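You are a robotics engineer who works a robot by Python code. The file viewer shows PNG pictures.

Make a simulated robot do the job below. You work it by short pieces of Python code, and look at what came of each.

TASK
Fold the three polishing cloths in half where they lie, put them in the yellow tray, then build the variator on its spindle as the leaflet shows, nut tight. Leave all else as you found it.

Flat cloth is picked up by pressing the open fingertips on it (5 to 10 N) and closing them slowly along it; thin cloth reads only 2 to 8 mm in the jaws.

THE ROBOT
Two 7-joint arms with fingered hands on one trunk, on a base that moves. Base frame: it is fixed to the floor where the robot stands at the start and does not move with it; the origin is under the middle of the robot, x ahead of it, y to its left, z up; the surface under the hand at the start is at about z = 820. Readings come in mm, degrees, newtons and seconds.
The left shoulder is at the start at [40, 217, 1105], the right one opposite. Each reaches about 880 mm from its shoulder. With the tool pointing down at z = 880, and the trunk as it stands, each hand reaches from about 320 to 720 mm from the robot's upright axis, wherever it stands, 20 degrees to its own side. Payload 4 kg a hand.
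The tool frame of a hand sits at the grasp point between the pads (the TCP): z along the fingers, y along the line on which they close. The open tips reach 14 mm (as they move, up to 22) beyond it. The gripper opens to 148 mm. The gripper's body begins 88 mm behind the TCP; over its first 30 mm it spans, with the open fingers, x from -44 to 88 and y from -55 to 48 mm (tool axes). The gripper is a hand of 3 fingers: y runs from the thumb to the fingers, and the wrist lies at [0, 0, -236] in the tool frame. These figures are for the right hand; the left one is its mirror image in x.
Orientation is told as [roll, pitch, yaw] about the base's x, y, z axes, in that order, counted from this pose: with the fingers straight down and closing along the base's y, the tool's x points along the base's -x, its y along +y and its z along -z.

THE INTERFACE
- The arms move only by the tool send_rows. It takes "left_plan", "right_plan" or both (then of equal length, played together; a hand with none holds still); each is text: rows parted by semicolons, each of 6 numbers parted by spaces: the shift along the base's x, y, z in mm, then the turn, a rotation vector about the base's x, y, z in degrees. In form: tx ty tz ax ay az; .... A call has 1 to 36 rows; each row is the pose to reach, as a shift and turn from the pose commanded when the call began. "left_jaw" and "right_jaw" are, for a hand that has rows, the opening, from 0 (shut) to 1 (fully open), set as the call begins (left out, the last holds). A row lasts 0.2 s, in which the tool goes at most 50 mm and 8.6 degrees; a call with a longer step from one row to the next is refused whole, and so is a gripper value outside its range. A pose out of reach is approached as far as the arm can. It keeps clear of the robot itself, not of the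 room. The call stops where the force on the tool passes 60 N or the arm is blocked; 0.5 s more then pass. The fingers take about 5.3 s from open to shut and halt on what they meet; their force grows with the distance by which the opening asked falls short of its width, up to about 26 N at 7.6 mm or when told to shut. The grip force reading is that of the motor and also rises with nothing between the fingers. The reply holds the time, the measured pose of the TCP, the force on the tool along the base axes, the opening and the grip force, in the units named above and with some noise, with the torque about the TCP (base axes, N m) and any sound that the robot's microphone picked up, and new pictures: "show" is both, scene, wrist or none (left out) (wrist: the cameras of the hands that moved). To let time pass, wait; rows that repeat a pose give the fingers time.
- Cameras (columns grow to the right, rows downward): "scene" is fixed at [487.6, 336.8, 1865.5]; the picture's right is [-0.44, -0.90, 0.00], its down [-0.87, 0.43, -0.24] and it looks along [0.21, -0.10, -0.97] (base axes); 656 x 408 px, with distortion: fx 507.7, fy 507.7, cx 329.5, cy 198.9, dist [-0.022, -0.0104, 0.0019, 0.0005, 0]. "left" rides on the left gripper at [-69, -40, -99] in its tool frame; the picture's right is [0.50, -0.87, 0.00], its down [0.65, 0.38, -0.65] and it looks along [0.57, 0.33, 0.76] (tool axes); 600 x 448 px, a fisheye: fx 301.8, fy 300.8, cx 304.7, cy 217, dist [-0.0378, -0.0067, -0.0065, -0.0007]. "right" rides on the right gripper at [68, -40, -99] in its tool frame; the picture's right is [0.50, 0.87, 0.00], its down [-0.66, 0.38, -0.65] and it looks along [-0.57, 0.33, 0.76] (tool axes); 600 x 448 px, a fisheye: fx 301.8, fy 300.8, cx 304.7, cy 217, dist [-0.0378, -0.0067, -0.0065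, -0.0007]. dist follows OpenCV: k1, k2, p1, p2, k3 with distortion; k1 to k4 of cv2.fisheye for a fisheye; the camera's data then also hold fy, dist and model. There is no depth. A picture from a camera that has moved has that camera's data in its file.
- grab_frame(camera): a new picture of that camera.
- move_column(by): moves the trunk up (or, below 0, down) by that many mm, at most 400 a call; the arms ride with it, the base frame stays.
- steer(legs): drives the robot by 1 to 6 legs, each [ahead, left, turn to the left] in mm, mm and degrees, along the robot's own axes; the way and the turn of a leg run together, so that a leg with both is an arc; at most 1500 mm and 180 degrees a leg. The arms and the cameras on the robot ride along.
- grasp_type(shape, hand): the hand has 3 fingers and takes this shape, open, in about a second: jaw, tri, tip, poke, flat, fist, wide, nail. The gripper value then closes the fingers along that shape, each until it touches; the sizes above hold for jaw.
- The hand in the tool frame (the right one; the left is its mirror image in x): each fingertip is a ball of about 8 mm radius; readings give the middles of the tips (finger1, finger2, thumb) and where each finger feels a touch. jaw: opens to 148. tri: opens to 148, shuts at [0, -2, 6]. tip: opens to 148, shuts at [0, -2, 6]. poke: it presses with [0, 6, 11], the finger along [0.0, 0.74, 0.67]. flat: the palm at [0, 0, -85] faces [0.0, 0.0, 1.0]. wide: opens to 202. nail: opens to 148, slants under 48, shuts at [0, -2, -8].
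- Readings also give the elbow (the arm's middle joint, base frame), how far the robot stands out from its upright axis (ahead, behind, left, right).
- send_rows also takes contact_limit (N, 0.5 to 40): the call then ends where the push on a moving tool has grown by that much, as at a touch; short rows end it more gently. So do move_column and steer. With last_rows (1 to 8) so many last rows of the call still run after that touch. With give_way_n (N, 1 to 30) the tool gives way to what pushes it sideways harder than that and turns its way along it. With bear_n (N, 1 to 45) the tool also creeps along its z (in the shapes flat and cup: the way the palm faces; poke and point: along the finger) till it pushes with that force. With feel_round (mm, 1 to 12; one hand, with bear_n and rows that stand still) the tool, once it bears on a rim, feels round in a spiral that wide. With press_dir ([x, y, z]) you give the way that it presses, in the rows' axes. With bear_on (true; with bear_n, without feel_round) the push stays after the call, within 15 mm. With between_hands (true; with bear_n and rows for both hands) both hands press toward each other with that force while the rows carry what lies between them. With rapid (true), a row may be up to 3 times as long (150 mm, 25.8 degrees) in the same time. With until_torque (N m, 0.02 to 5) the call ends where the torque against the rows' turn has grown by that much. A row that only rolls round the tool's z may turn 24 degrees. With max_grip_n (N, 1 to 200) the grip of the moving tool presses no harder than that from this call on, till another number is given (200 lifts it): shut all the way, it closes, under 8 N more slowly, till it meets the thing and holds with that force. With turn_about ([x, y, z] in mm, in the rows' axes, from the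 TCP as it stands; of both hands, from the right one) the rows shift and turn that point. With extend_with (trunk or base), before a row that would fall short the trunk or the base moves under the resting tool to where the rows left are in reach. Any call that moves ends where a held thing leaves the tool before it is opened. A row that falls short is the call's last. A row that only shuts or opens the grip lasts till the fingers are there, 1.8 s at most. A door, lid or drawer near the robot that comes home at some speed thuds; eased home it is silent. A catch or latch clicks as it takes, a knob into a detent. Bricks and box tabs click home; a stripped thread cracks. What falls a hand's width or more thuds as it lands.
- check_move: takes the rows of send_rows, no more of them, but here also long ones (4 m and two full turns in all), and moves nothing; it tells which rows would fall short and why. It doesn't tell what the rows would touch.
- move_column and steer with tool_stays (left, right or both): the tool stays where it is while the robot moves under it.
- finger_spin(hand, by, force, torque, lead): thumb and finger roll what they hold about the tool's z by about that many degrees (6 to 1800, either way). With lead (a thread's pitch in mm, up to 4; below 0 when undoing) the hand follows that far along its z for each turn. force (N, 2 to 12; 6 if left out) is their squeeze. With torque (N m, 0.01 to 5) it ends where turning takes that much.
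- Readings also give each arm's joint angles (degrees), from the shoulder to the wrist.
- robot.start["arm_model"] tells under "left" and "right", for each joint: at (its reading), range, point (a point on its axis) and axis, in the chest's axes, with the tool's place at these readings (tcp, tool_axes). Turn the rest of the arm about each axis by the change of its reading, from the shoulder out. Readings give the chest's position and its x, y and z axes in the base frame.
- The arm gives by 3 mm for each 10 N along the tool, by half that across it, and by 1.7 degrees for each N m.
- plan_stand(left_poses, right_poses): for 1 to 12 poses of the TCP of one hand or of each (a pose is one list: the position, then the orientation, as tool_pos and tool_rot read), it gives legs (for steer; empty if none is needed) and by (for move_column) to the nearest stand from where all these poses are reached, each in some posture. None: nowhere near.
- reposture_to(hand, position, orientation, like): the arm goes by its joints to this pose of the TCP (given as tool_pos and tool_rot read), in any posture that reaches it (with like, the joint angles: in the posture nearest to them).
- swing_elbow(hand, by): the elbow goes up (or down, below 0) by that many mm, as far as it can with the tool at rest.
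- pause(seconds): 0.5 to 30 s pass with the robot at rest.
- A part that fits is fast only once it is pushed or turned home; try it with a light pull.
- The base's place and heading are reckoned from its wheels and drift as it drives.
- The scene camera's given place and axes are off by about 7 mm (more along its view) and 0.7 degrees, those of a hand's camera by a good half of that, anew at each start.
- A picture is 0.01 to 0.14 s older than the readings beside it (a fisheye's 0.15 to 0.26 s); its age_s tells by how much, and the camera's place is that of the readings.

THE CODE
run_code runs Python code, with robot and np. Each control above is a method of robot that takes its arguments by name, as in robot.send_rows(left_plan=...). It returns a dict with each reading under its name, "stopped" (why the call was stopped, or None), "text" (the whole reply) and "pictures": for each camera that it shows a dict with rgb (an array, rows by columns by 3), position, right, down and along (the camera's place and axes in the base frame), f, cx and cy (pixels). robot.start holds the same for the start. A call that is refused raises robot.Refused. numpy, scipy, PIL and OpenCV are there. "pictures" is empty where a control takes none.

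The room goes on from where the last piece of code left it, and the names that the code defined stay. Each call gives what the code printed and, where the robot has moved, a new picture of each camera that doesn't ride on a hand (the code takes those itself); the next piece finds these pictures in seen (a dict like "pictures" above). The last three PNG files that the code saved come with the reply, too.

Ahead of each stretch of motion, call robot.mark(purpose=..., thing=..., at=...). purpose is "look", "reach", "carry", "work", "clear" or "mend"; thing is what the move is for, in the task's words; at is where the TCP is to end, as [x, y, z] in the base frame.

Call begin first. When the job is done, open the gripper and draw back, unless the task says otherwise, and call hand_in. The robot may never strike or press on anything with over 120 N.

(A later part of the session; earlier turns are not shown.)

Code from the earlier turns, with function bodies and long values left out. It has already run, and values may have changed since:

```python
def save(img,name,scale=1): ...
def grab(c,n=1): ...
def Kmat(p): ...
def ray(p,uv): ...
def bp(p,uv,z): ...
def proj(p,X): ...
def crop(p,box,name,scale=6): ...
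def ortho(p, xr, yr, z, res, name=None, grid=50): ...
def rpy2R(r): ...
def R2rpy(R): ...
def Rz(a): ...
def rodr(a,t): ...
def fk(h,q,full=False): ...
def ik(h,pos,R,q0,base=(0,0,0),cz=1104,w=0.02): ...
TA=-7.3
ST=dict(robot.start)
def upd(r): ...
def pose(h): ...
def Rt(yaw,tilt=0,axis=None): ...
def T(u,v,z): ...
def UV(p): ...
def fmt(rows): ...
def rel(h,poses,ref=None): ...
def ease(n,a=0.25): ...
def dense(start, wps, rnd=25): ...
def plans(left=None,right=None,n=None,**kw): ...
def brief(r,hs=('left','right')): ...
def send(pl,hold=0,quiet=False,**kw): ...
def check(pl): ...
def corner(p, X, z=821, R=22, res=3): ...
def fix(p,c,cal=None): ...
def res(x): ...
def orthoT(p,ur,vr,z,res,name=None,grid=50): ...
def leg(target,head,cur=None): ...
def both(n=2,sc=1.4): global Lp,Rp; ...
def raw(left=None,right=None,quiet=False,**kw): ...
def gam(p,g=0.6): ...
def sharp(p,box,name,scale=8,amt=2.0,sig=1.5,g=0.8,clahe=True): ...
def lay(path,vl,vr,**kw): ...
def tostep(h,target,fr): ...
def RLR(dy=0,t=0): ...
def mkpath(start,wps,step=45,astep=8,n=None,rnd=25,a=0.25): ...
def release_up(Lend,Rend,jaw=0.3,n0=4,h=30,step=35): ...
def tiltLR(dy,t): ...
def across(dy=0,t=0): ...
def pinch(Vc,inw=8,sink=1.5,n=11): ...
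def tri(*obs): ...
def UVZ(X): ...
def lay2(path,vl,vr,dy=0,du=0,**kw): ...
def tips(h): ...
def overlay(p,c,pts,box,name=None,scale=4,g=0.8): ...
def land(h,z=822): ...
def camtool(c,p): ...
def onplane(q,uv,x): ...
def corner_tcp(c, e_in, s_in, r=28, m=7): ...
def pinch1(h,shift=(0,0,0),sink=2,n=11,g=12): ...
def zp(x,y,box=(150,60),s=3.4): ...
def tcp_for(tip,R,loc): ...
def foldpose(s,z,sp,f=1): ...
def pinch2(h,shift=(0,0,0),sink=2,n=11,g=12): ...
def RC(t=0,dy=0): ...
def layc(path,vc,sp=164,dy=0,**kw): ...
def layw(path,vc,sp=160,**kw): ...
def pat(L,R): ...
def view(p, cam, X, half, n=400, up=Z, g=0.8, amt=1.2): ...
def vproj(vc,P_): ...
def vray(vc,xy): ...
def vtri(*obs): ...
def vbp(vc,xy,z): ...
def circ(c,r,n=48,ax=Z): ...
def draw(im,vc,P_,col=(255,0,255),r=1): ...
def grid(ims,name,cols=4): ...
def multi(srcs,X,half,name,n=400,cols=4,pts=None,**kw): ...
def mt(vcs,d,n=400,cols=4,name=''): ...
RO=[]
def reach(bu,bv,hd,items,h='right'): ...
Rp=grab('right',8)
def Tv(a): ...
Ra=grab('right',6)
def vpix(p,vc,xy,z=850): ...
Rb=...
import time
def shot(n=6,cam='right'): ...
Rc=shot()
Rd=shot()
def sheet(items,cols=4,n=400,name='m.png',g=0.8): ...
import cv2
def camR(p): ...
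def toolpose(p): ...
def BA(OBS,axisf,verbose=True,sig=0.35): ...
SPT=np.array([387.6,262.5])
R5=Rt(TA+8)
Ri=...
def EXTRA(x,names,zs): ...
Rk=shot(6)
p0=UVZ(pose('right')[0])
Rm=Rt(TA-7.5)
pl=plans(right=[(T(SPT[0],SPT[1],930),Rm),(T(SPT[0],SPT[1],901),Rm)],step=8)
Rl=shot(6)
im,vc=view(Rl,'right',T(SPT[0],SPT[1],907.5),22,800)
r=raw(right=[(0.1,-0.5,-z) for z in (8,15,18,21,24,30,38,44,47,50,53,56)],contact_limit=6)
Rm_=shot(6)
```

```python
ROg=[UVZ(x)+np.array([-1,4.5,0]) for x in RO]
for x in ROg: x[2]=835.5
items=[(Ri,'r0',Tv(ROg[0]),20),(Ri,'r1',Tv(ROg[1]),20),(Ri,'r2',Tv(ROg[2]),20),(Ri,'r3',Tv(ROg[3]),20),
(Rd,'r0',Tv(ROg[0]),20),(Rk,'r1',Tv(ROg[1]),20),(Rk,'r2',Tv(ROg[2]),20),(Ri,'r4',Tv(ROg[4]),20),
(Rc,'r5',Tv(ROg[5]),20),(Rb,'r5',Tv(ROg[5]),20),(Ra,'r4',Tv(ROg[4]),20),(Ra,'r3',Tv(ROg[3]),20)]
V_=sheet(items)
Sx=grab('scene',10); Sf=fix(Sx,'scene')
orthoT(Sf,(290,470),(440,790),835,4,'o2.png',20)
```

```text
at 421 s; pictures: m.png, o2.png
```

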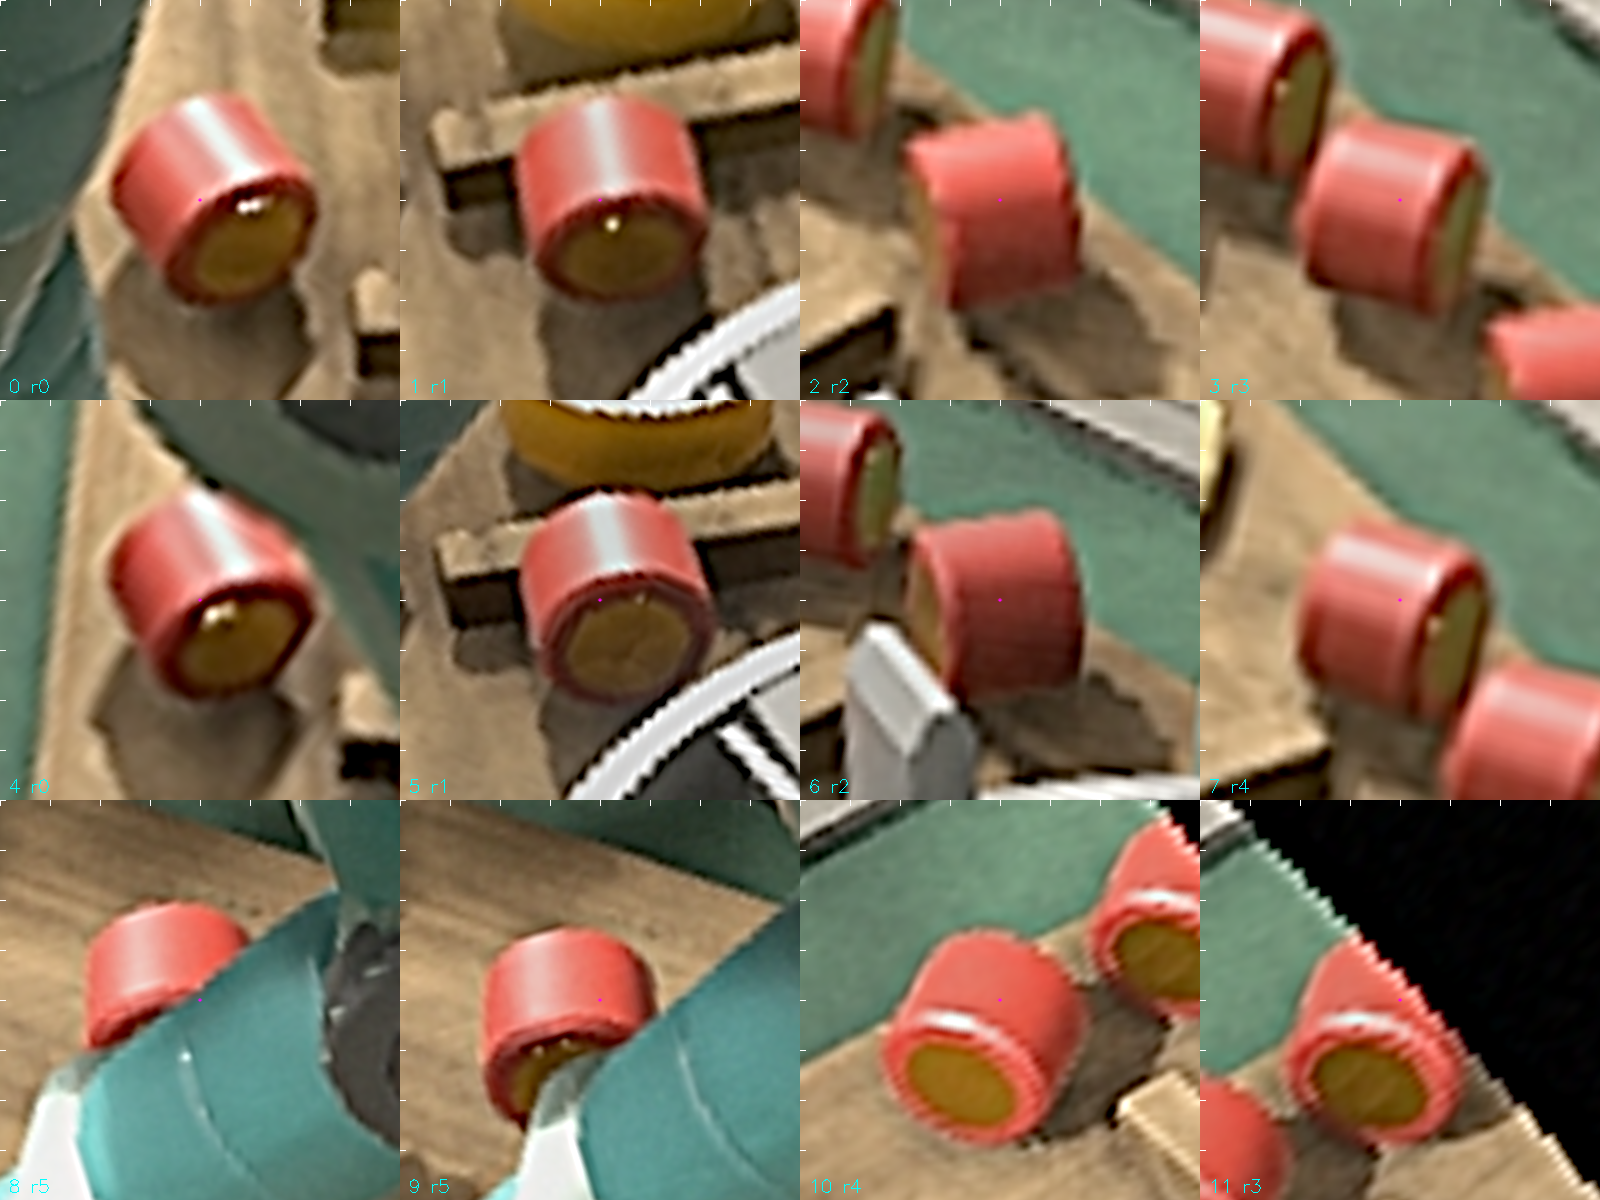

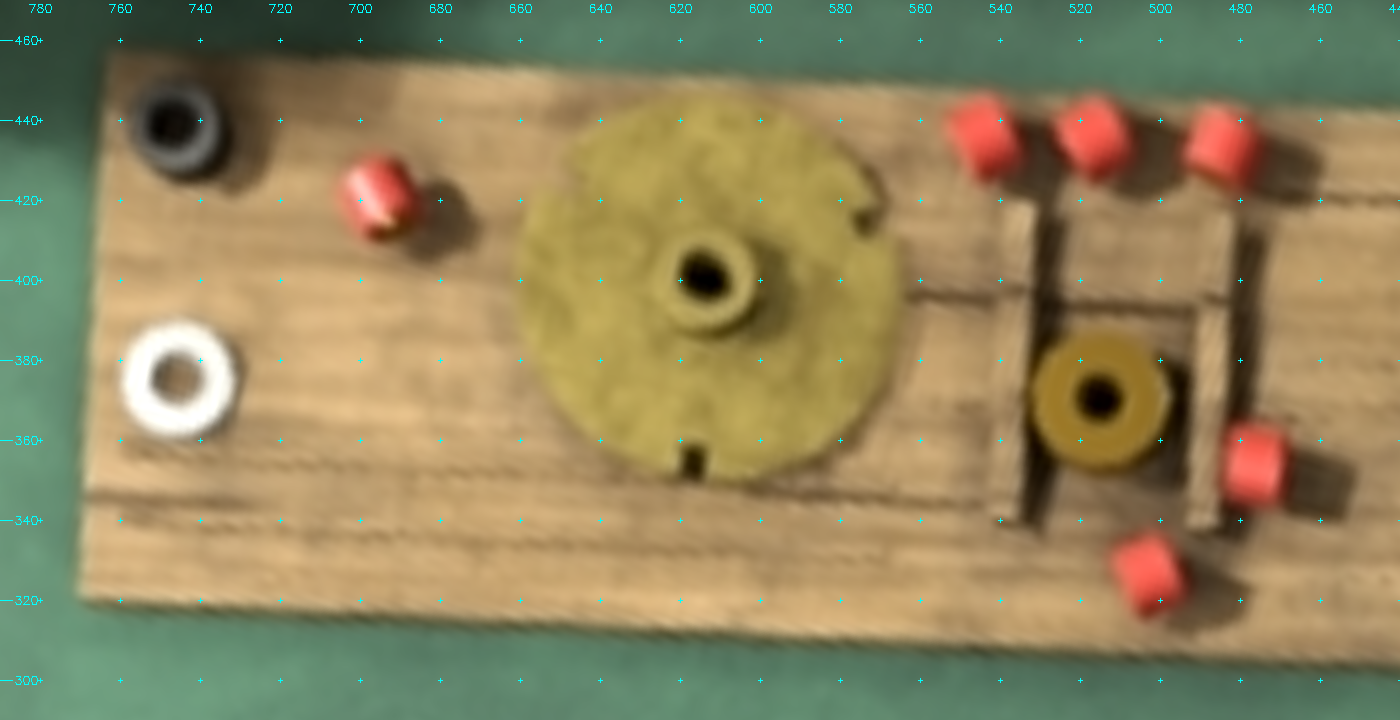

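```python
from scipy.optimize import minimize
from scipy import ndimage as ndi
def raysof(p,cam,X,half,n=56):
    pf=fix(p,cam); C=np.array(pf['position']); a=X-C; d=np.linalg.norm(a); a/=d
    e1=np.cross(a,[0,0,1.]); e1/=np.linalg.norm(e1); e2=np.cross(a,e1)
    g=(np.arange(n)+0.5)/n*2*half-half
    Pn=X+g[None,:,None]*e1+g[:,None,None]*e2
    uv=np.array(proj(pf,Pn.reshape(-1,3))).reshape(n,n,2).astype(np.float32)
    img=cv2.remap(p['rgb'].astype(np.float32),uv[...,0],uv[...,1],cv2.INTER_CUBIC)
    D=Pn-C; D/=np.linalg.norm(D,axis=2,keepdims=True)
    return dict(C=C,D=D,img=np.clip(img,0,255),X=X,half=half,n=n,e1=e1,e2=e2,a=a,d=d)
def pl2(w,P):
    v=P-w['C']; s=w['d']/(v@w['a']); q=v*s[:,None]
    return np.stack([q@w['e1'],q@w['e2']],1)*w['n']/(2*w['half'])+w['n']/2
def render(w,c,ax,Rr,L,core=0.68,ss=6):
    n=w['n']; b=np.cross(ax,[0,0,1.]); b/=np.linalg.norm(b); t=np.cross(b,ax)
    th=np.linspace(0,2*np.pi,40,endpoint=False); ring=np.cos(th)[:,None]*b+np.sin(th)[:,None]*t
    pts=np.vstack([c+ring*Rr+s*ax*(L/2-0.8) for s in(1,-1)]+[c+ring*(Rr-0.8)+s*ax*L/2 for s in(1,-1)])
    im=np.zeros((n*ss,n*ss),np.uint8)
    h=cv2.convexHull(np.round((pl2(w,pts)*ss-0.5)*16).astype(np.int32)); cv2.fillConvexPoly(im,h,255,cv2.LINE_AA,4)
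    for s in(1,-1):
        f=c+s*ax*L/2
        if (w['C']-f)@(s*ax)>0:
            cv2.fillConvexPoly(im,np.round((pl2(w,f+ring*Rr*core)*ss-0.5)*16).astype(np.int32),0,cv2.LINE_AA,4)
    return cv2.resize(im,(n,n),interpolation=cv2.INTER_AREA)/255.
def redness(img):
    R,G_,B=img[...,0],img[...,1],img[...,2]
    return np.clip((((R-G_)-(G_-B)*0.9)/(R+20)-0.0)/0.22,0,1)
def axv(az): return T(np.cos(np.radians(az)),np.sin(np.radians(az)),0)-T(0,0,0)
def fitroller(ps,g,az0s=range(0,180,30),size=None,show=None,z=None,others=(),half=16):
    ws=[raysof(p,'right',Tv(g),half) for p in ps]
    for w in ws:
        w['m']=redness(w['img']); I=w['img']; teal=(I[...,2]>I[...,0]*1.15)&(I[...,2]>I[...,1]*0.9)
        w['w']=1.0-ndi.binary_dilation(teal,iterations=2)
        for o in others: w['w']*=1-ndi.binary_dilation(render(w,Tv(o[:3]),axv(o[3]),9.3,14,core=0)>0.3,iterations=1)
    def unpack(x):
        Rr,L=size if size else (x[4],x[5]); return Tv((x[0],x[1],z if z else x[3])),axv(x[2]*5),Rr,L
    def cost(x):
        c,ax,Rr,L=unpack(x); return sum((w['w']*(ndi.gaussian_filter(render(w,c,ax,Rr,L,ss=3),0.8)-w['m'])**2).sum() for w in ws)
    x0s=sorted([np.array([g[0],g[1],a/5,g[2],9.2,14]) for a in az0s],key=cost)[:3]
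    best=min([minimize(cost,x0,method='Nelder-Mead',options=dict(initial_simplex=np.vstack([x0,x0+np.diag([1.5,1.5,2,1,.5,.7])]),xatol=0.03,fatol=0.02,maxfev=500)) for x0 in x0s],key=lambda s:s.fun)
    x=best.x
    if show is not None:
        for w in ws:
            im=cv2.resize(w['img'],(280,280),interpolation=cv2.INTER_CUBIC).clip(0,255).astype(np.uint8)
            m=cv2.resize(render(w,*unpack(x)),(280,280),interpolation=cv2.INTER_CUBIC)>0.5
            im[m^ndi.binary_erosion(m)]=(0,255,255); show.append(im)
    return np.array([x[0],x[1],z if z else x[3],(x[2]*5)%180]),np.round(x[4:],2),round(best.fun,1)
sh=[];RR_={}
for i,ps in [(0,[Ri,Rd]),(1,[Ri,Rk,Rp]),(2,[Ri,Rk,Rp]),(3,[Ri,Rk,Rp]),(4,[Ri,Rk,Rp]),(5,[Rc])]:
    oth=[list(ROg[j])+[20 if j>2 else 160] for j in (2,3,4) if j!=i]
    t0=time.time(); o=fitroller(ps,ROg[i],show=sh,others=oth,z=835.5 if i in(0,5) else None,size=(9.2,14) if i==5 else None); RR_[i]=o[0]; print(i,np.round(o[0],1),o[1:],round(time.time()-t0,1))
grid(sh,'m.png',5)
```

```text
0 [326.7 507.4 835.5 115.7] (array([ 8.94, 14.05]), np.float64(177.7)) 0.3
1 [355.1 481.1 835.3  80.8] (array([ 8.96, 14.62]), np.float64(539.2)) 1.3
2 [432.  489.3 834.9 152.9] (array([ 9.19, 14.53]), np.float64(245.4)) 0.5
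3 [434.4 521.7 834.7 119.5] (array([ 8.9, 15.9]), np.float64(257.0)) 0.6
4 [435.1 549.  834.1 117.4] (array([ 8.99, 14.75]), np.float64(233.7)) 0.7
5 [417.9 701.7 835.5  32.7] (array([ 9.26, 13.81]), np.float64(5.1)) 0.1
at 421 s; pictures: m.png
```

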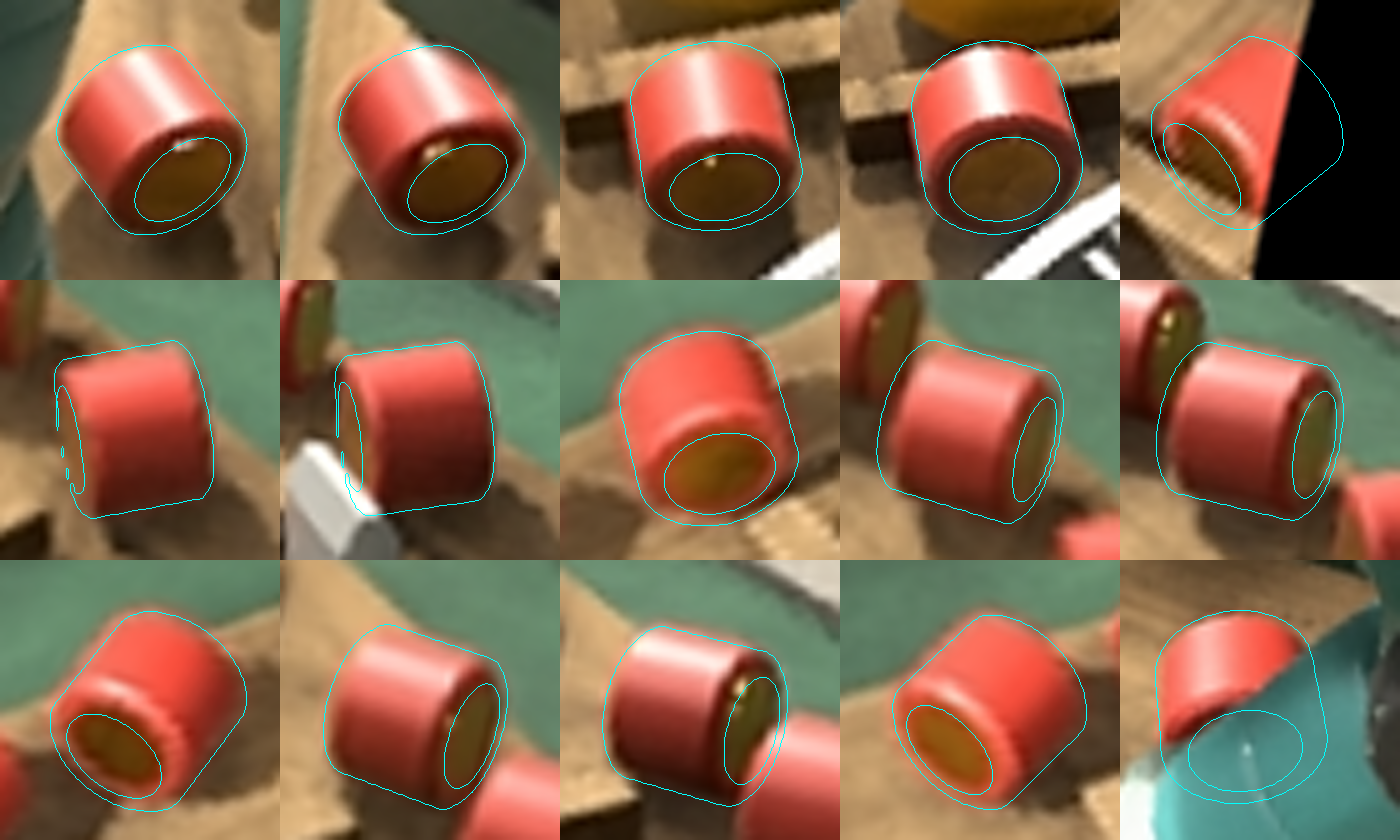

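```python
Rcf=fix(Rc,'right'); P_,Rw=toolpose(Rc)
def toolray(p,uv):
    pf=fix(p,'right'); P,Rw=toolpose(p); X=bp(pf,uv,pf['position'][2]-100); C=np.array(pf['position']); return Rw.T@(C-P),Rw.T@(X-C)
for nm,uv in [('thumb distal',(200+211/4,120+245/4)),('thumb mid',(279/1.6,323/1.6))]:
    C,D=toolray(Rc,uv); s=(9.5-C[0])/D[0]; print(nm,np.round(C+s*D,1))
for nm,uv in [('thumb distal 43',(354/1.6,269/1.6)),('thumb mid',(228/1.6,313/1.6))]:
    C,D=toolray(Ra,uv); s=(9.5-C[0])/D[0]; print(nm,np.round(C+s*D,1))
pc=T(376.3,404.0,0)
def pk(az,r,t,z,c=pc): return c+axv(az)*r+axv(az+90)*t+np.array([0,0,z])
srcs=[('right',Rd),('right',Ri),('right',Rk)]
v1=multi(srcs,pk(-74.5,34,0,845),24,'m.png',n=530,cols=3)
v2=multi(srcs,pk(165.5,34,0,845),24,'o1.png',n=530,cols=3)
```

```text
thumb distal [  9.5 -26.2 -13.3]
thumb mid [  9.5 -47.  -38.2]
thumb distal 43 [  9.5 -38.2 -13.9]
thumb mid [  9.5 -56.  -41. ]
at 421 s; pictures: m.png, o1.png
```

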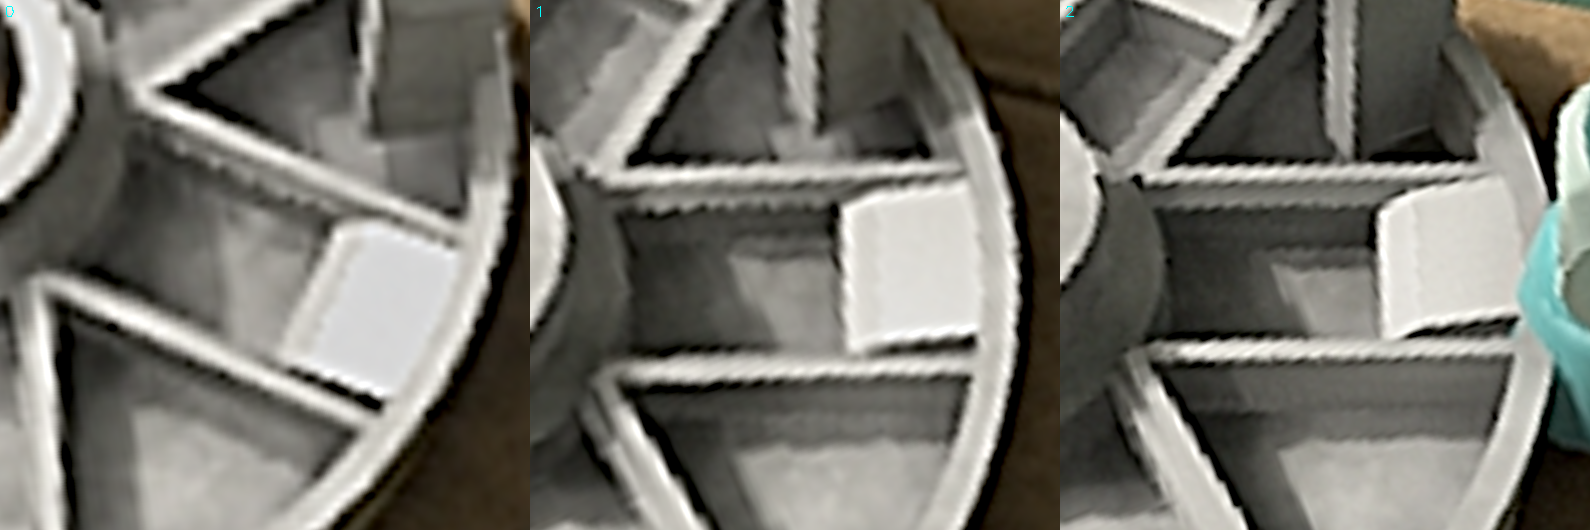

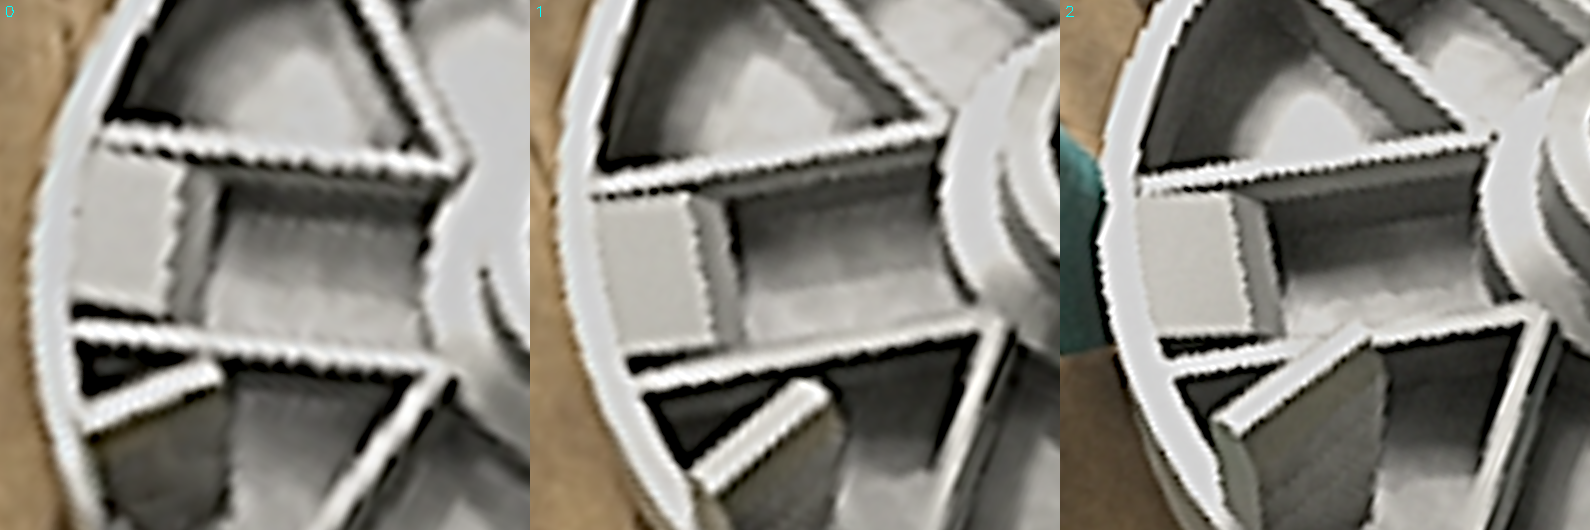

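```python
def pkc(X,az=-74.5,c=pc):
    d=X-c; return np.round([d@axv(az),d@axv(az+90),X[2]],1)
F={'junc far':[(140,97),(70,178),(85,180)],'junc near':[(40,283),(75,372),(80,350)],'ramp foot far':[(338,228),(312,208),(320,207)],'ramp foot near':[(283,358),(320,350),(325,337)],
'crest':[(368,220),(345,192),(355,187)],'ramp rim':[(462,250),(438,180),(440,177)],'floor':[(220,212),(205,258),(220,265)],'floor2':[(135,402),(208,452),(223,452)],'wall rim near':[(383,415),(443,358),(455,348)]}
for k,l in F.items():
    X,e=vtri(*zip(v1,l)); print(k,pkc(X),e)
```

```text
junc far [ 16.9   9.9 845.3] [0.3, 0.63, 0.57]
junc near [ 17.6 -11.4 849.7] [0.32, 0.43, 0.67]
ramp foot far [ 38.9   5.2 846.4] [0.26, 0.48, 0.41]
ramp foot near [ 38.9  -7.4 843.6] [0.35, 0.65, 0.32]
crest [ 41.7   5.7 848.8] [0.77, 0.61, 0.69]
ramp rim [ 50.1   7.  848. ] [0.5, 0.58, 0.26]
floor [ 28.7   3.3 841.1] [1.45, 0.58, 1.28]
floor2 [ 28.7 -15.8 840.1] [0.84, 0.46, 1.19]
wall rim near [ 49.7  -9.2 844.8] [0.69, 0.54, 0.58]
at 421 s; pictures: none, as the robot has not moved
```

```python
robot.mark(purpose='clear',thing='pulley',at=list(map(float,T(SPT[0],SPT[1],930))))
r=raw(right=[(0,0,-0.8),(0,0,-0.8),(0,0,-0.8),(0,0,-0.8),(0,0,4),(0,0,20),(0,0,45),(0,0,70),(0,0,78)],right_jaw=116/148)
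Rn=shot(8); save(Rn['rgb'],'r.png',1.6)
orthoT(fix(Rn,'right'),(325,450),(200,325),850,8,'o1.png',20)
```

```text
t 423.9 stopped None
  right [823.5, 159.4, 930.1] [0.3, -0.1, -14.7] F [-0.1, -0.4, -1.0] T [0.04, -0.02, -0.03] open 116.5 grip 0.0 q [101.8, 84.7, -90.9, 78.4, -134.9, 125.1, 76.5]
  extra {"right joints allow a turn about the tool's z of": [90.0, -250.0]}
at 424 s; pictures: scene, r.png, o1.png
```

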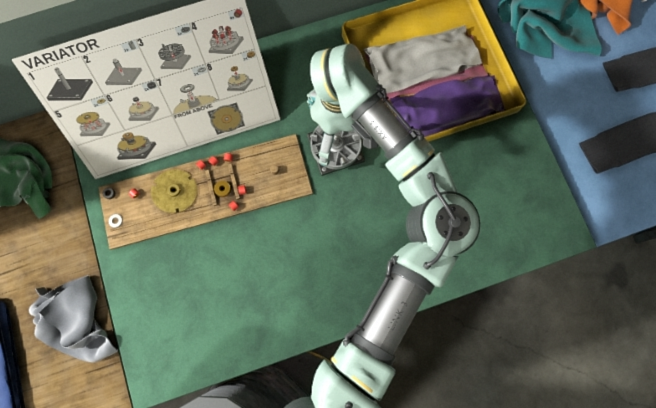

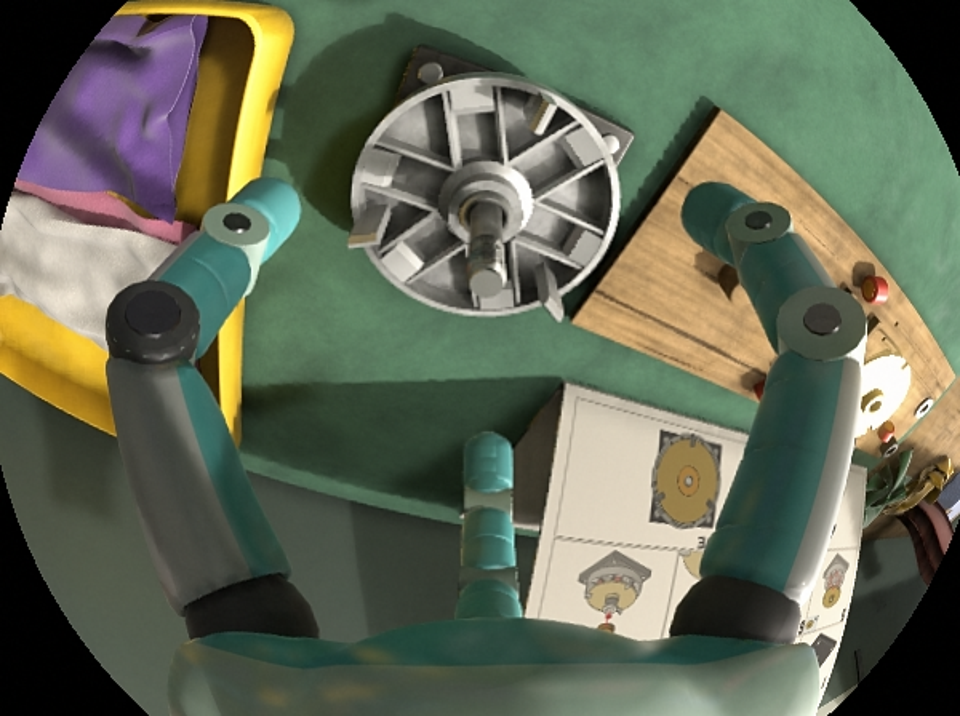

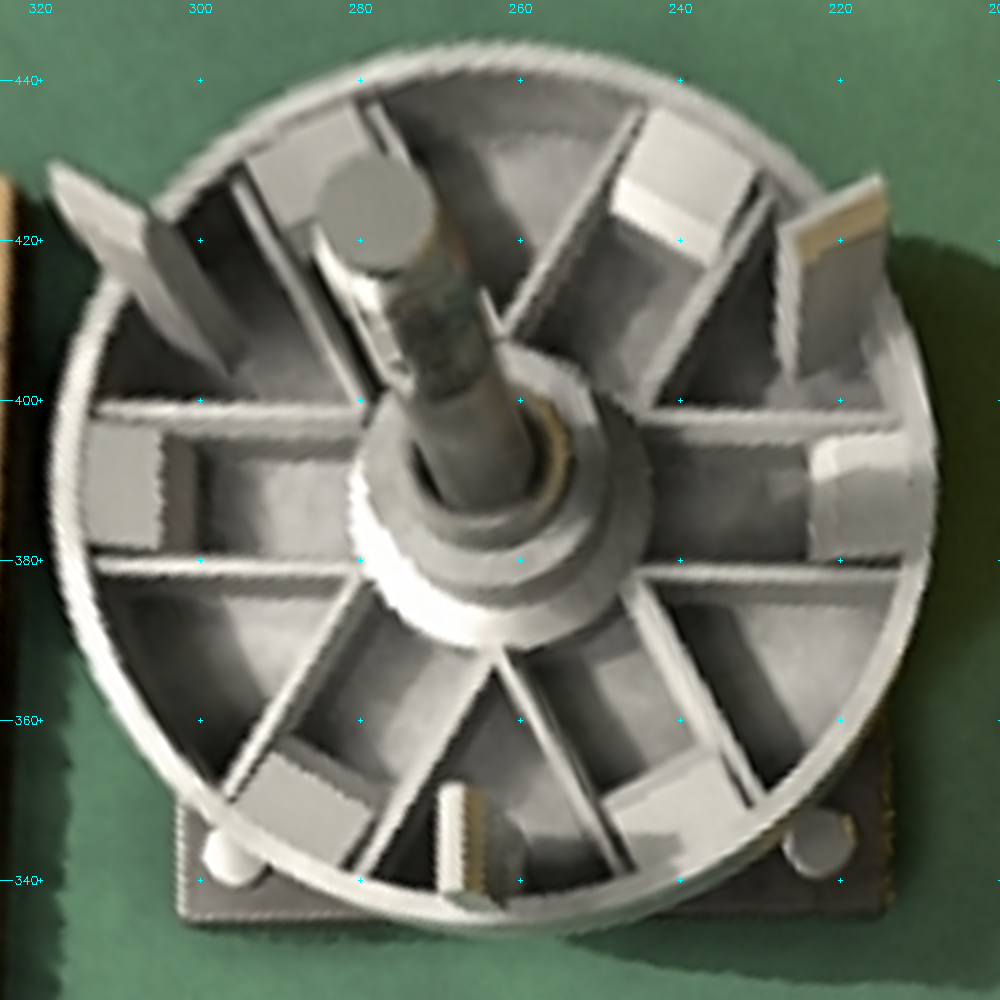

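```python
PC=np.array([388.2,262.5]); PAZ=-0.7
def Ry(dy): return Rt(TA+dy)
def dyof(R=None):
    R=pose('right')[1] if R is None else R
    y=R[:,1]; return (np.degrees(np.arctan2(y[1],y[0]))-90-TA+90)%360-90
print(dyof())
g=RR_[2]; dy=-27
robot.mark(purpose='reach',thing='roller',at=list(map(float,T(g[0],g[1],845))))
pl=plans(right=[(T(405,370,930),Ry(-15)),(T(g[0]-4,g[1]-20,895),Ry(dy)),(T(g[0],g[1],868),Ry(dy))],step=20)
print(check(pl))
r=send(pl,right_jaw=30/148)
Ro=shot(8); save(Ro['rgb'],'r.png',1.6)
print(r['right_fingertips'],UVZ(pose('right')[0]),dyof())
```

```text
-7.399476396705268
every row is in reach
right fingertips at the last pose, as now bent (base frame): [[868.0, 438.0, 862.0], [962.0, 373.0, 862.0], [859.0, 324.0, 862.0]]
{'stopped': None, 'text': 'every row is in reach\nright fingertips at the last pose, as now bent (base frame): [[868.0, 438.0, 862.0], [962.0, 373.0, 862.0], [859.0, 324.0, 862.0]]', 'every row is in reach': '', 'right fingertips at the last pose, as now bent (base frame)': [[868.0, 438.0, 862.0], [962.0, 373.0, 862.0], [859.0, 324.0, 862.0]], 'pictures': {}}
t 427.5 stopped None
  right [896.4, 378.8, 868.6] [-0.1, -0.2, -34.6] F [1.2, -0.4, -0.4] T [0.05, 0.15, -0.02] open 29.3 grip 0.1 q [87.2, 60.3, -84.7, 78.4, -129.2, 112.9, 127.8]
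  extra {"right joints allow a turn about the tool's z of": [60.0, -300.0]}
[[19.7, 10.2, 6.1], [-18.7, 10.8, 5.7], [-1.1, -23.4, 6.7]] [432.  489.6 868.6] -27.300349065495965
at 428 s; pictures: scene, r.png
```

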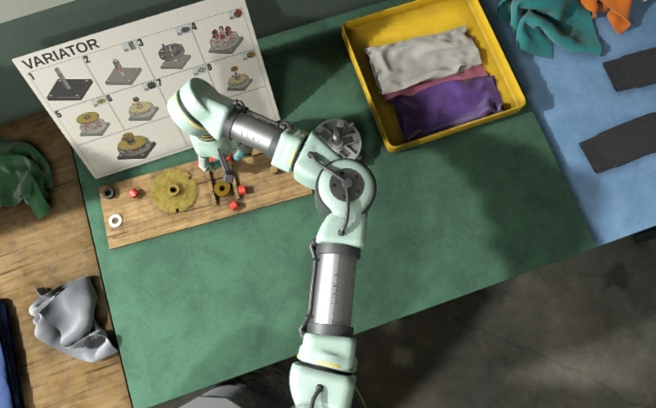

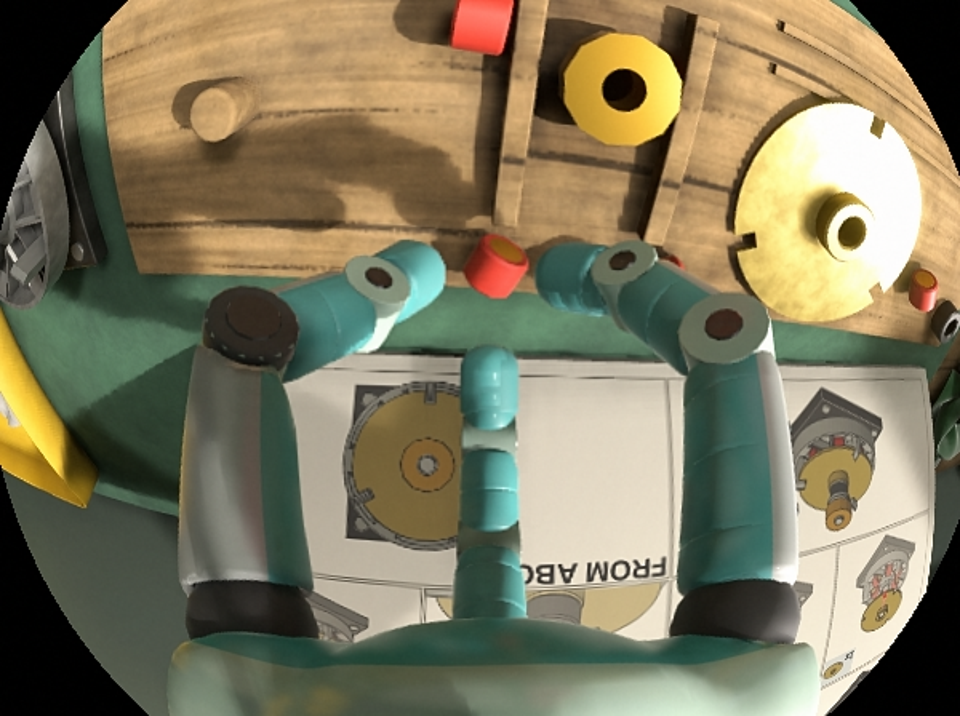

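```python
sh=[]
o=fitroller([Ro],RR_[2][:3],az0s=[RR_[2][3]],size=(9,14),z=835,show=sh); print(o)
o2=fitroller([Ro,Ri,Rk],RR_[2][:3],az0s=[RR_[2][3]],size=(9,14),show=sh); print(o2)
o5=fitroller([Ro,Rc],RR_[5][:3],size=(9,14),z=835,show=sh); print(o5)
grid(sh,'m.png',3)
v1=multi([('right',Ro),('right',Ri),('right',Rp)],T(418,493,831),14,'o1.png',n=400,cols=3)
orthoT(fix(Ro,'right'),(330,460),(460,580),833,8,'o2.png',10)
```

```text
(array([432.85013946, 492.80877525, 835.        , 153.41321913]), array([ 9.21, 13.34]), np.float64(36.2))
(array([434.76637943, 492.77063932, 831.64270729, 154.87083715]), array([ 8.09, 15.59]), np.float64(404.5))
(array([418.89181201, 702.00653541, 835.        ,  30.86076381]), array([ 9.33, 13.58]), np.float64(103.5))
at 428 s; pictures: m.png, o1.png, o2.png
```

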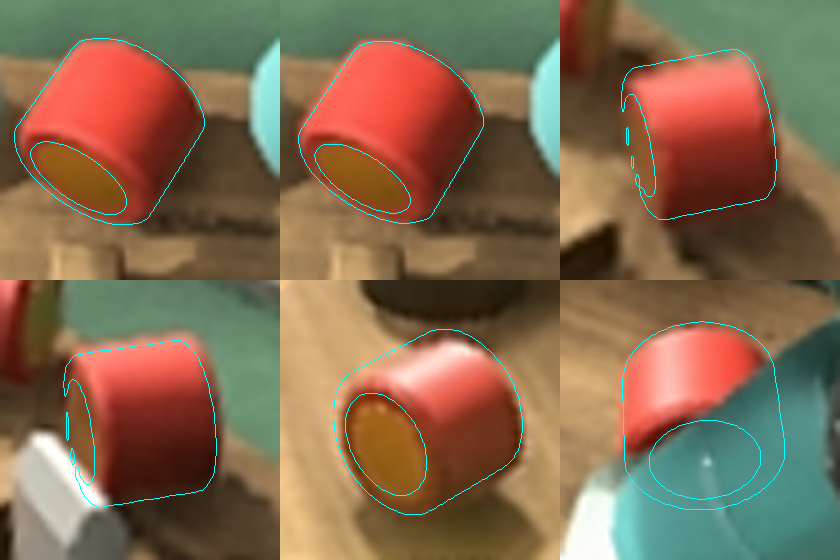

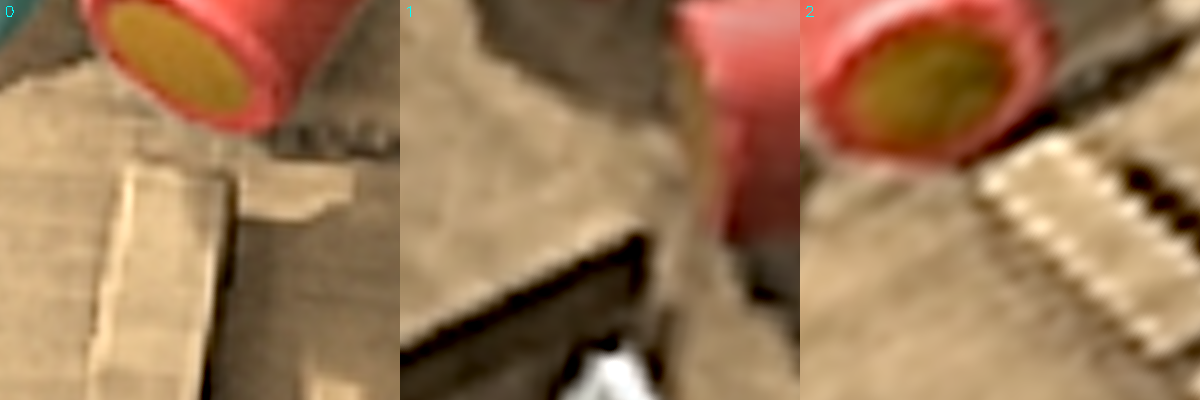

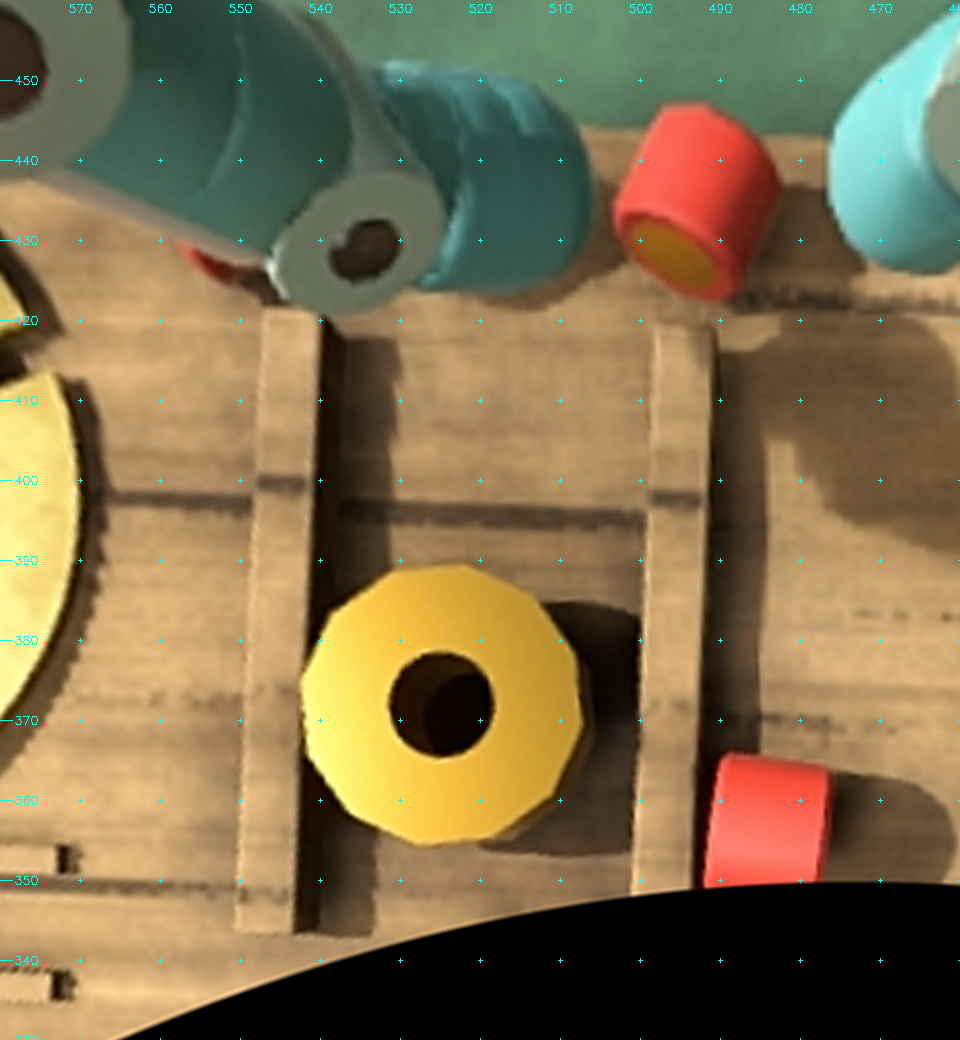

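```python
def rollertool(p,g0=(0,0,10),az0s=range(0,180,30),show=None,zfix=None):
    P,Rw=toolpose(p); X=P+Rw@np.array(g0,float)
    o=fitroller([p],UVZ(X),az0s=az0s,size=(9,14),z=zfix if zfix else X[2],show=show)
    return o
pl=plans(right=[(T(433.1,491.3,858),Ry(-26.5)),(T(433.1,491.3,845),Ry(-26.5))],step=8)
r=send(pl,contact_limit=4)
if not r['stopped']:
    Rq=shot(6); save(Rq['rgb'][130:290,210:400],'r.png',5)
    sh=[]; print(fitroller([Rq],(433.8,492.6,835),az0s=[153],size=(9,14),z=833.5,show=sh), fitroller([Rq,Ro,Ri],(433.8,492.6,835),az0s=[153],size=(9,14),show=sh)); grid(sh,'m.png',4); print(UVZ(pose('right')[0]))
```

```text
t 429.0 stopped None
  right [897.5, 380.1, 844.6] [-0.1, 0.0, -33.7] F [-0.3, 0.7, -0.1] T [-0.09, -0.05, 0.02] open 29.3 grip 0.2 q [83.9, 59.8, -84.0, 77.7, -128.6, 109.5, 128.3]
  extra {"right joints allow a turn about the tool's z of": [60.0, -300.0]}
(array([433.73320821, 491.00823271, 833.5       , 153.83649952]), array([ 9.76, 13.99]), np.float64(66.3)) (array([434.43357695, 491.91521638, 831.87441645, 153.98136295]), array([10.12, 14.06]), np.float64(449.5))
[432.9 491.1 844.6]
at 429 s; pictures: scene, r.png, m.png
```

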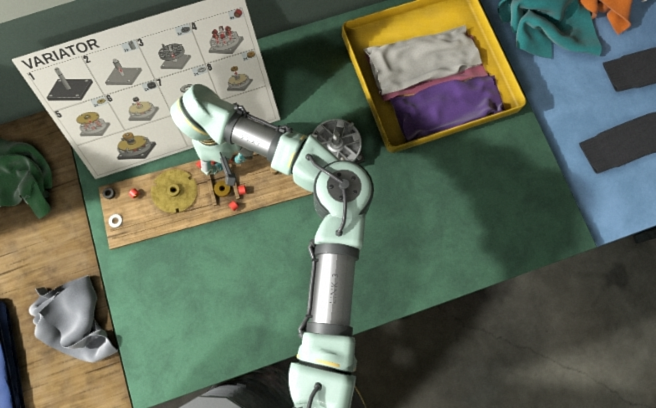

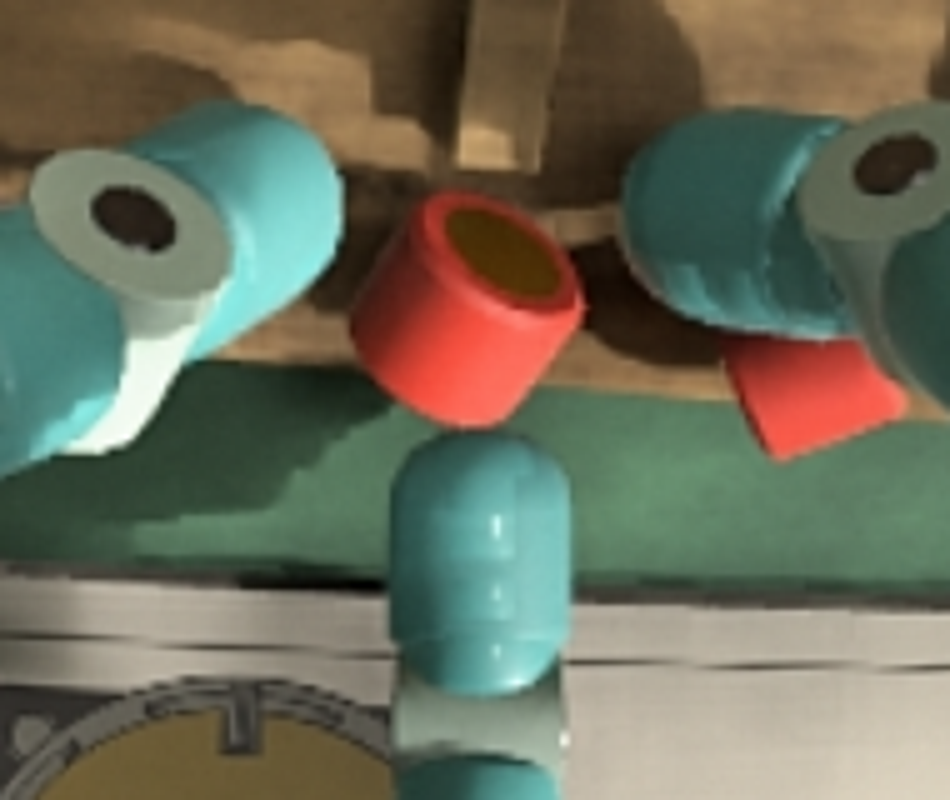

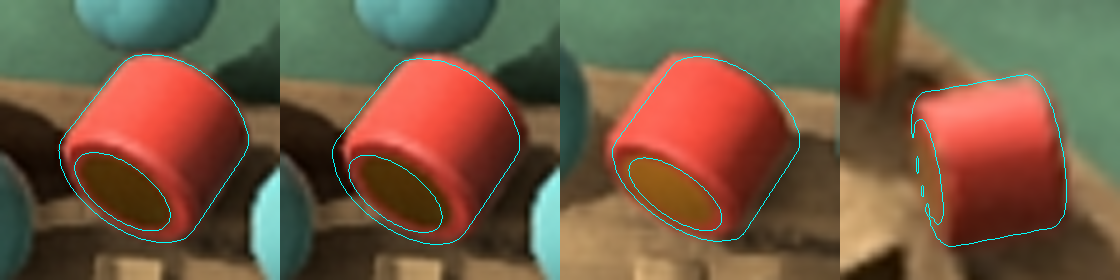

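```python
def shot(n=6,cam='right'):
    r=robot.pause(seconds=0.5); upd(r); return grab(cam,n)
Rq2=shot(6)
print(ST['clock'],Rq['position'],Rq2['position'])
print(fitroller([Rq2],(433.8,492.6,835),az0s=[153],size=(9,14),z=833.5))
a=cv2.cvtColor(Rq['rgb'].astype(np.uint8),cv2.COLOR_RGB2GRAY).astype(np.float32)[20:150,200:420]; b=cv2.cvtColor(Rq2['rgb'].astype(np.uint8),cv2.COLOR_RGB2GRAY).astype(np.float32)[20:150,200:420]
print(cv2.phaseCorrelate(a,b))
print(UVZ(pose('right')[0]))
```

```text
429.5 [819.4 385.1 943.4] [819.7 385.4 943.7]
(array([435.71615522, 491.84220293, 833.5       , 153.8009052 ]), array([ 9.66, 13.68]), np.float64(67.5))
((2.7710020388616527, 1.7789548502121022), 0.8030983026449572)
[433.2 491.4 844.8]
at 430 s; pictures: scene
```

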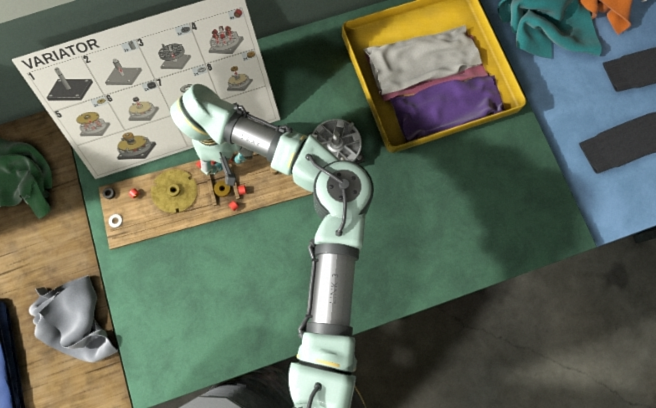

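```python
def rel(du,dv,dz): return tuple(T(du,dv,dz)-T(0,0,0))
d=rel(1.3,-0.6,0)
r=raw(right=[d,d,d,d,d],right_jaw=0,max_grip_n=7)
print(r['right_fingertips'],UVZ(pose('right')[0]))
Rr_=shot(6); save(Rr_['rgb'][130:290,210:400],'r.png',5); brief(ST,('right',)); print(ST['right_fingertips'])
```

```text
t 430.8 stopped None
  right [899.0, 379.9, 844.5] [-0.1, 0.0, -33.8] F [-0.6, 0.2, 0.1] T [-0.04, -0.08, 0.02] open 12.7 grip 7.5 q [84.0, 59.6, -84.0, 77.3, -128.6, 109.5, 128.1]
  extra {'left_mean force': [2.94, 5.08, 2.62], 'right_mean force': [-0.68, 0.37, 0.11], 'right_touch': [[6.9, 7.2, 5.4], [-6.7, 6.7, 4.9], [0.3, -6.2, 6.1]], "right joints allow a turn about the tool's z of": [60.0, -300.0]}
[[12.6, 7.7, 5.6], [-12.6, 6.9, 5.5], [0.0, -12.1, 4.6]] [434.4 491.1 844.5]
t 431.3 stopped None
  right [898.8, 379.5, 844.8] [-0.1, 0.0, -33.7] F [-0.7, 0.6, -0.6] T [-0.1, -0.08, -0.01] open 12.7 grip 7.1 q [84.0, 59.7, -84.0, 77.3, -128.6, 109.5, 128.0]
  extra {"right joints allow a turn about the tool's z of": [60.0, -300.0], "left joints allow a turn about the tool's z of": [290.0, -80.0], 'left_mean force': [3.02, 4.61, 2.91], 'right_mean force': [-0.63, 0.34, -0.41], 'stopped in row 5 (left hand)': 'the held thing left the tool; the commanded pose is now the measured one', 'stopped in row 4 (left hand)': 'the held thing left the tool; the commanded pose is now the measured one', 'stopped in row 6 (right hand)': 'the held thing left the tool; the commanded pose is now the measured one', 'stopped in row 5 (right hand)': 'the held thing left the tool; the commanded pose is now the measured one', 'right_touch': [[7.0, 6.7, 4.6], [-6.7, 7.5, 5.5], [-0.4, -6.5, 5.4]], 'left_touch': [None, None, [-2.0, -17.1, 14.8]], 'stopped in row 8 (left hand)': 'the held thing left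 the tool; the commanded pose is now the measured one', 'stopped in row 9 (right hand)': 'the held thing left the tool; the commanded pose is now the measured one', 'stopped in row 11 (right hand)': "the force on the tool changed by as much as was asked; the commanded pose now lies on the row's line, as far along as the tool got", 'stopped in row 12 (right hand)': "the force on the tool changed by as much as was asked; the commanded pose now lies on the row's line, as far along as the tool got"}
[[12.6, 7.7, 5.6], [-12.6, 6.9, 5.5], [0.0, -12.1, 4.6]]
at 431 s; pictures: scene, r.png
```

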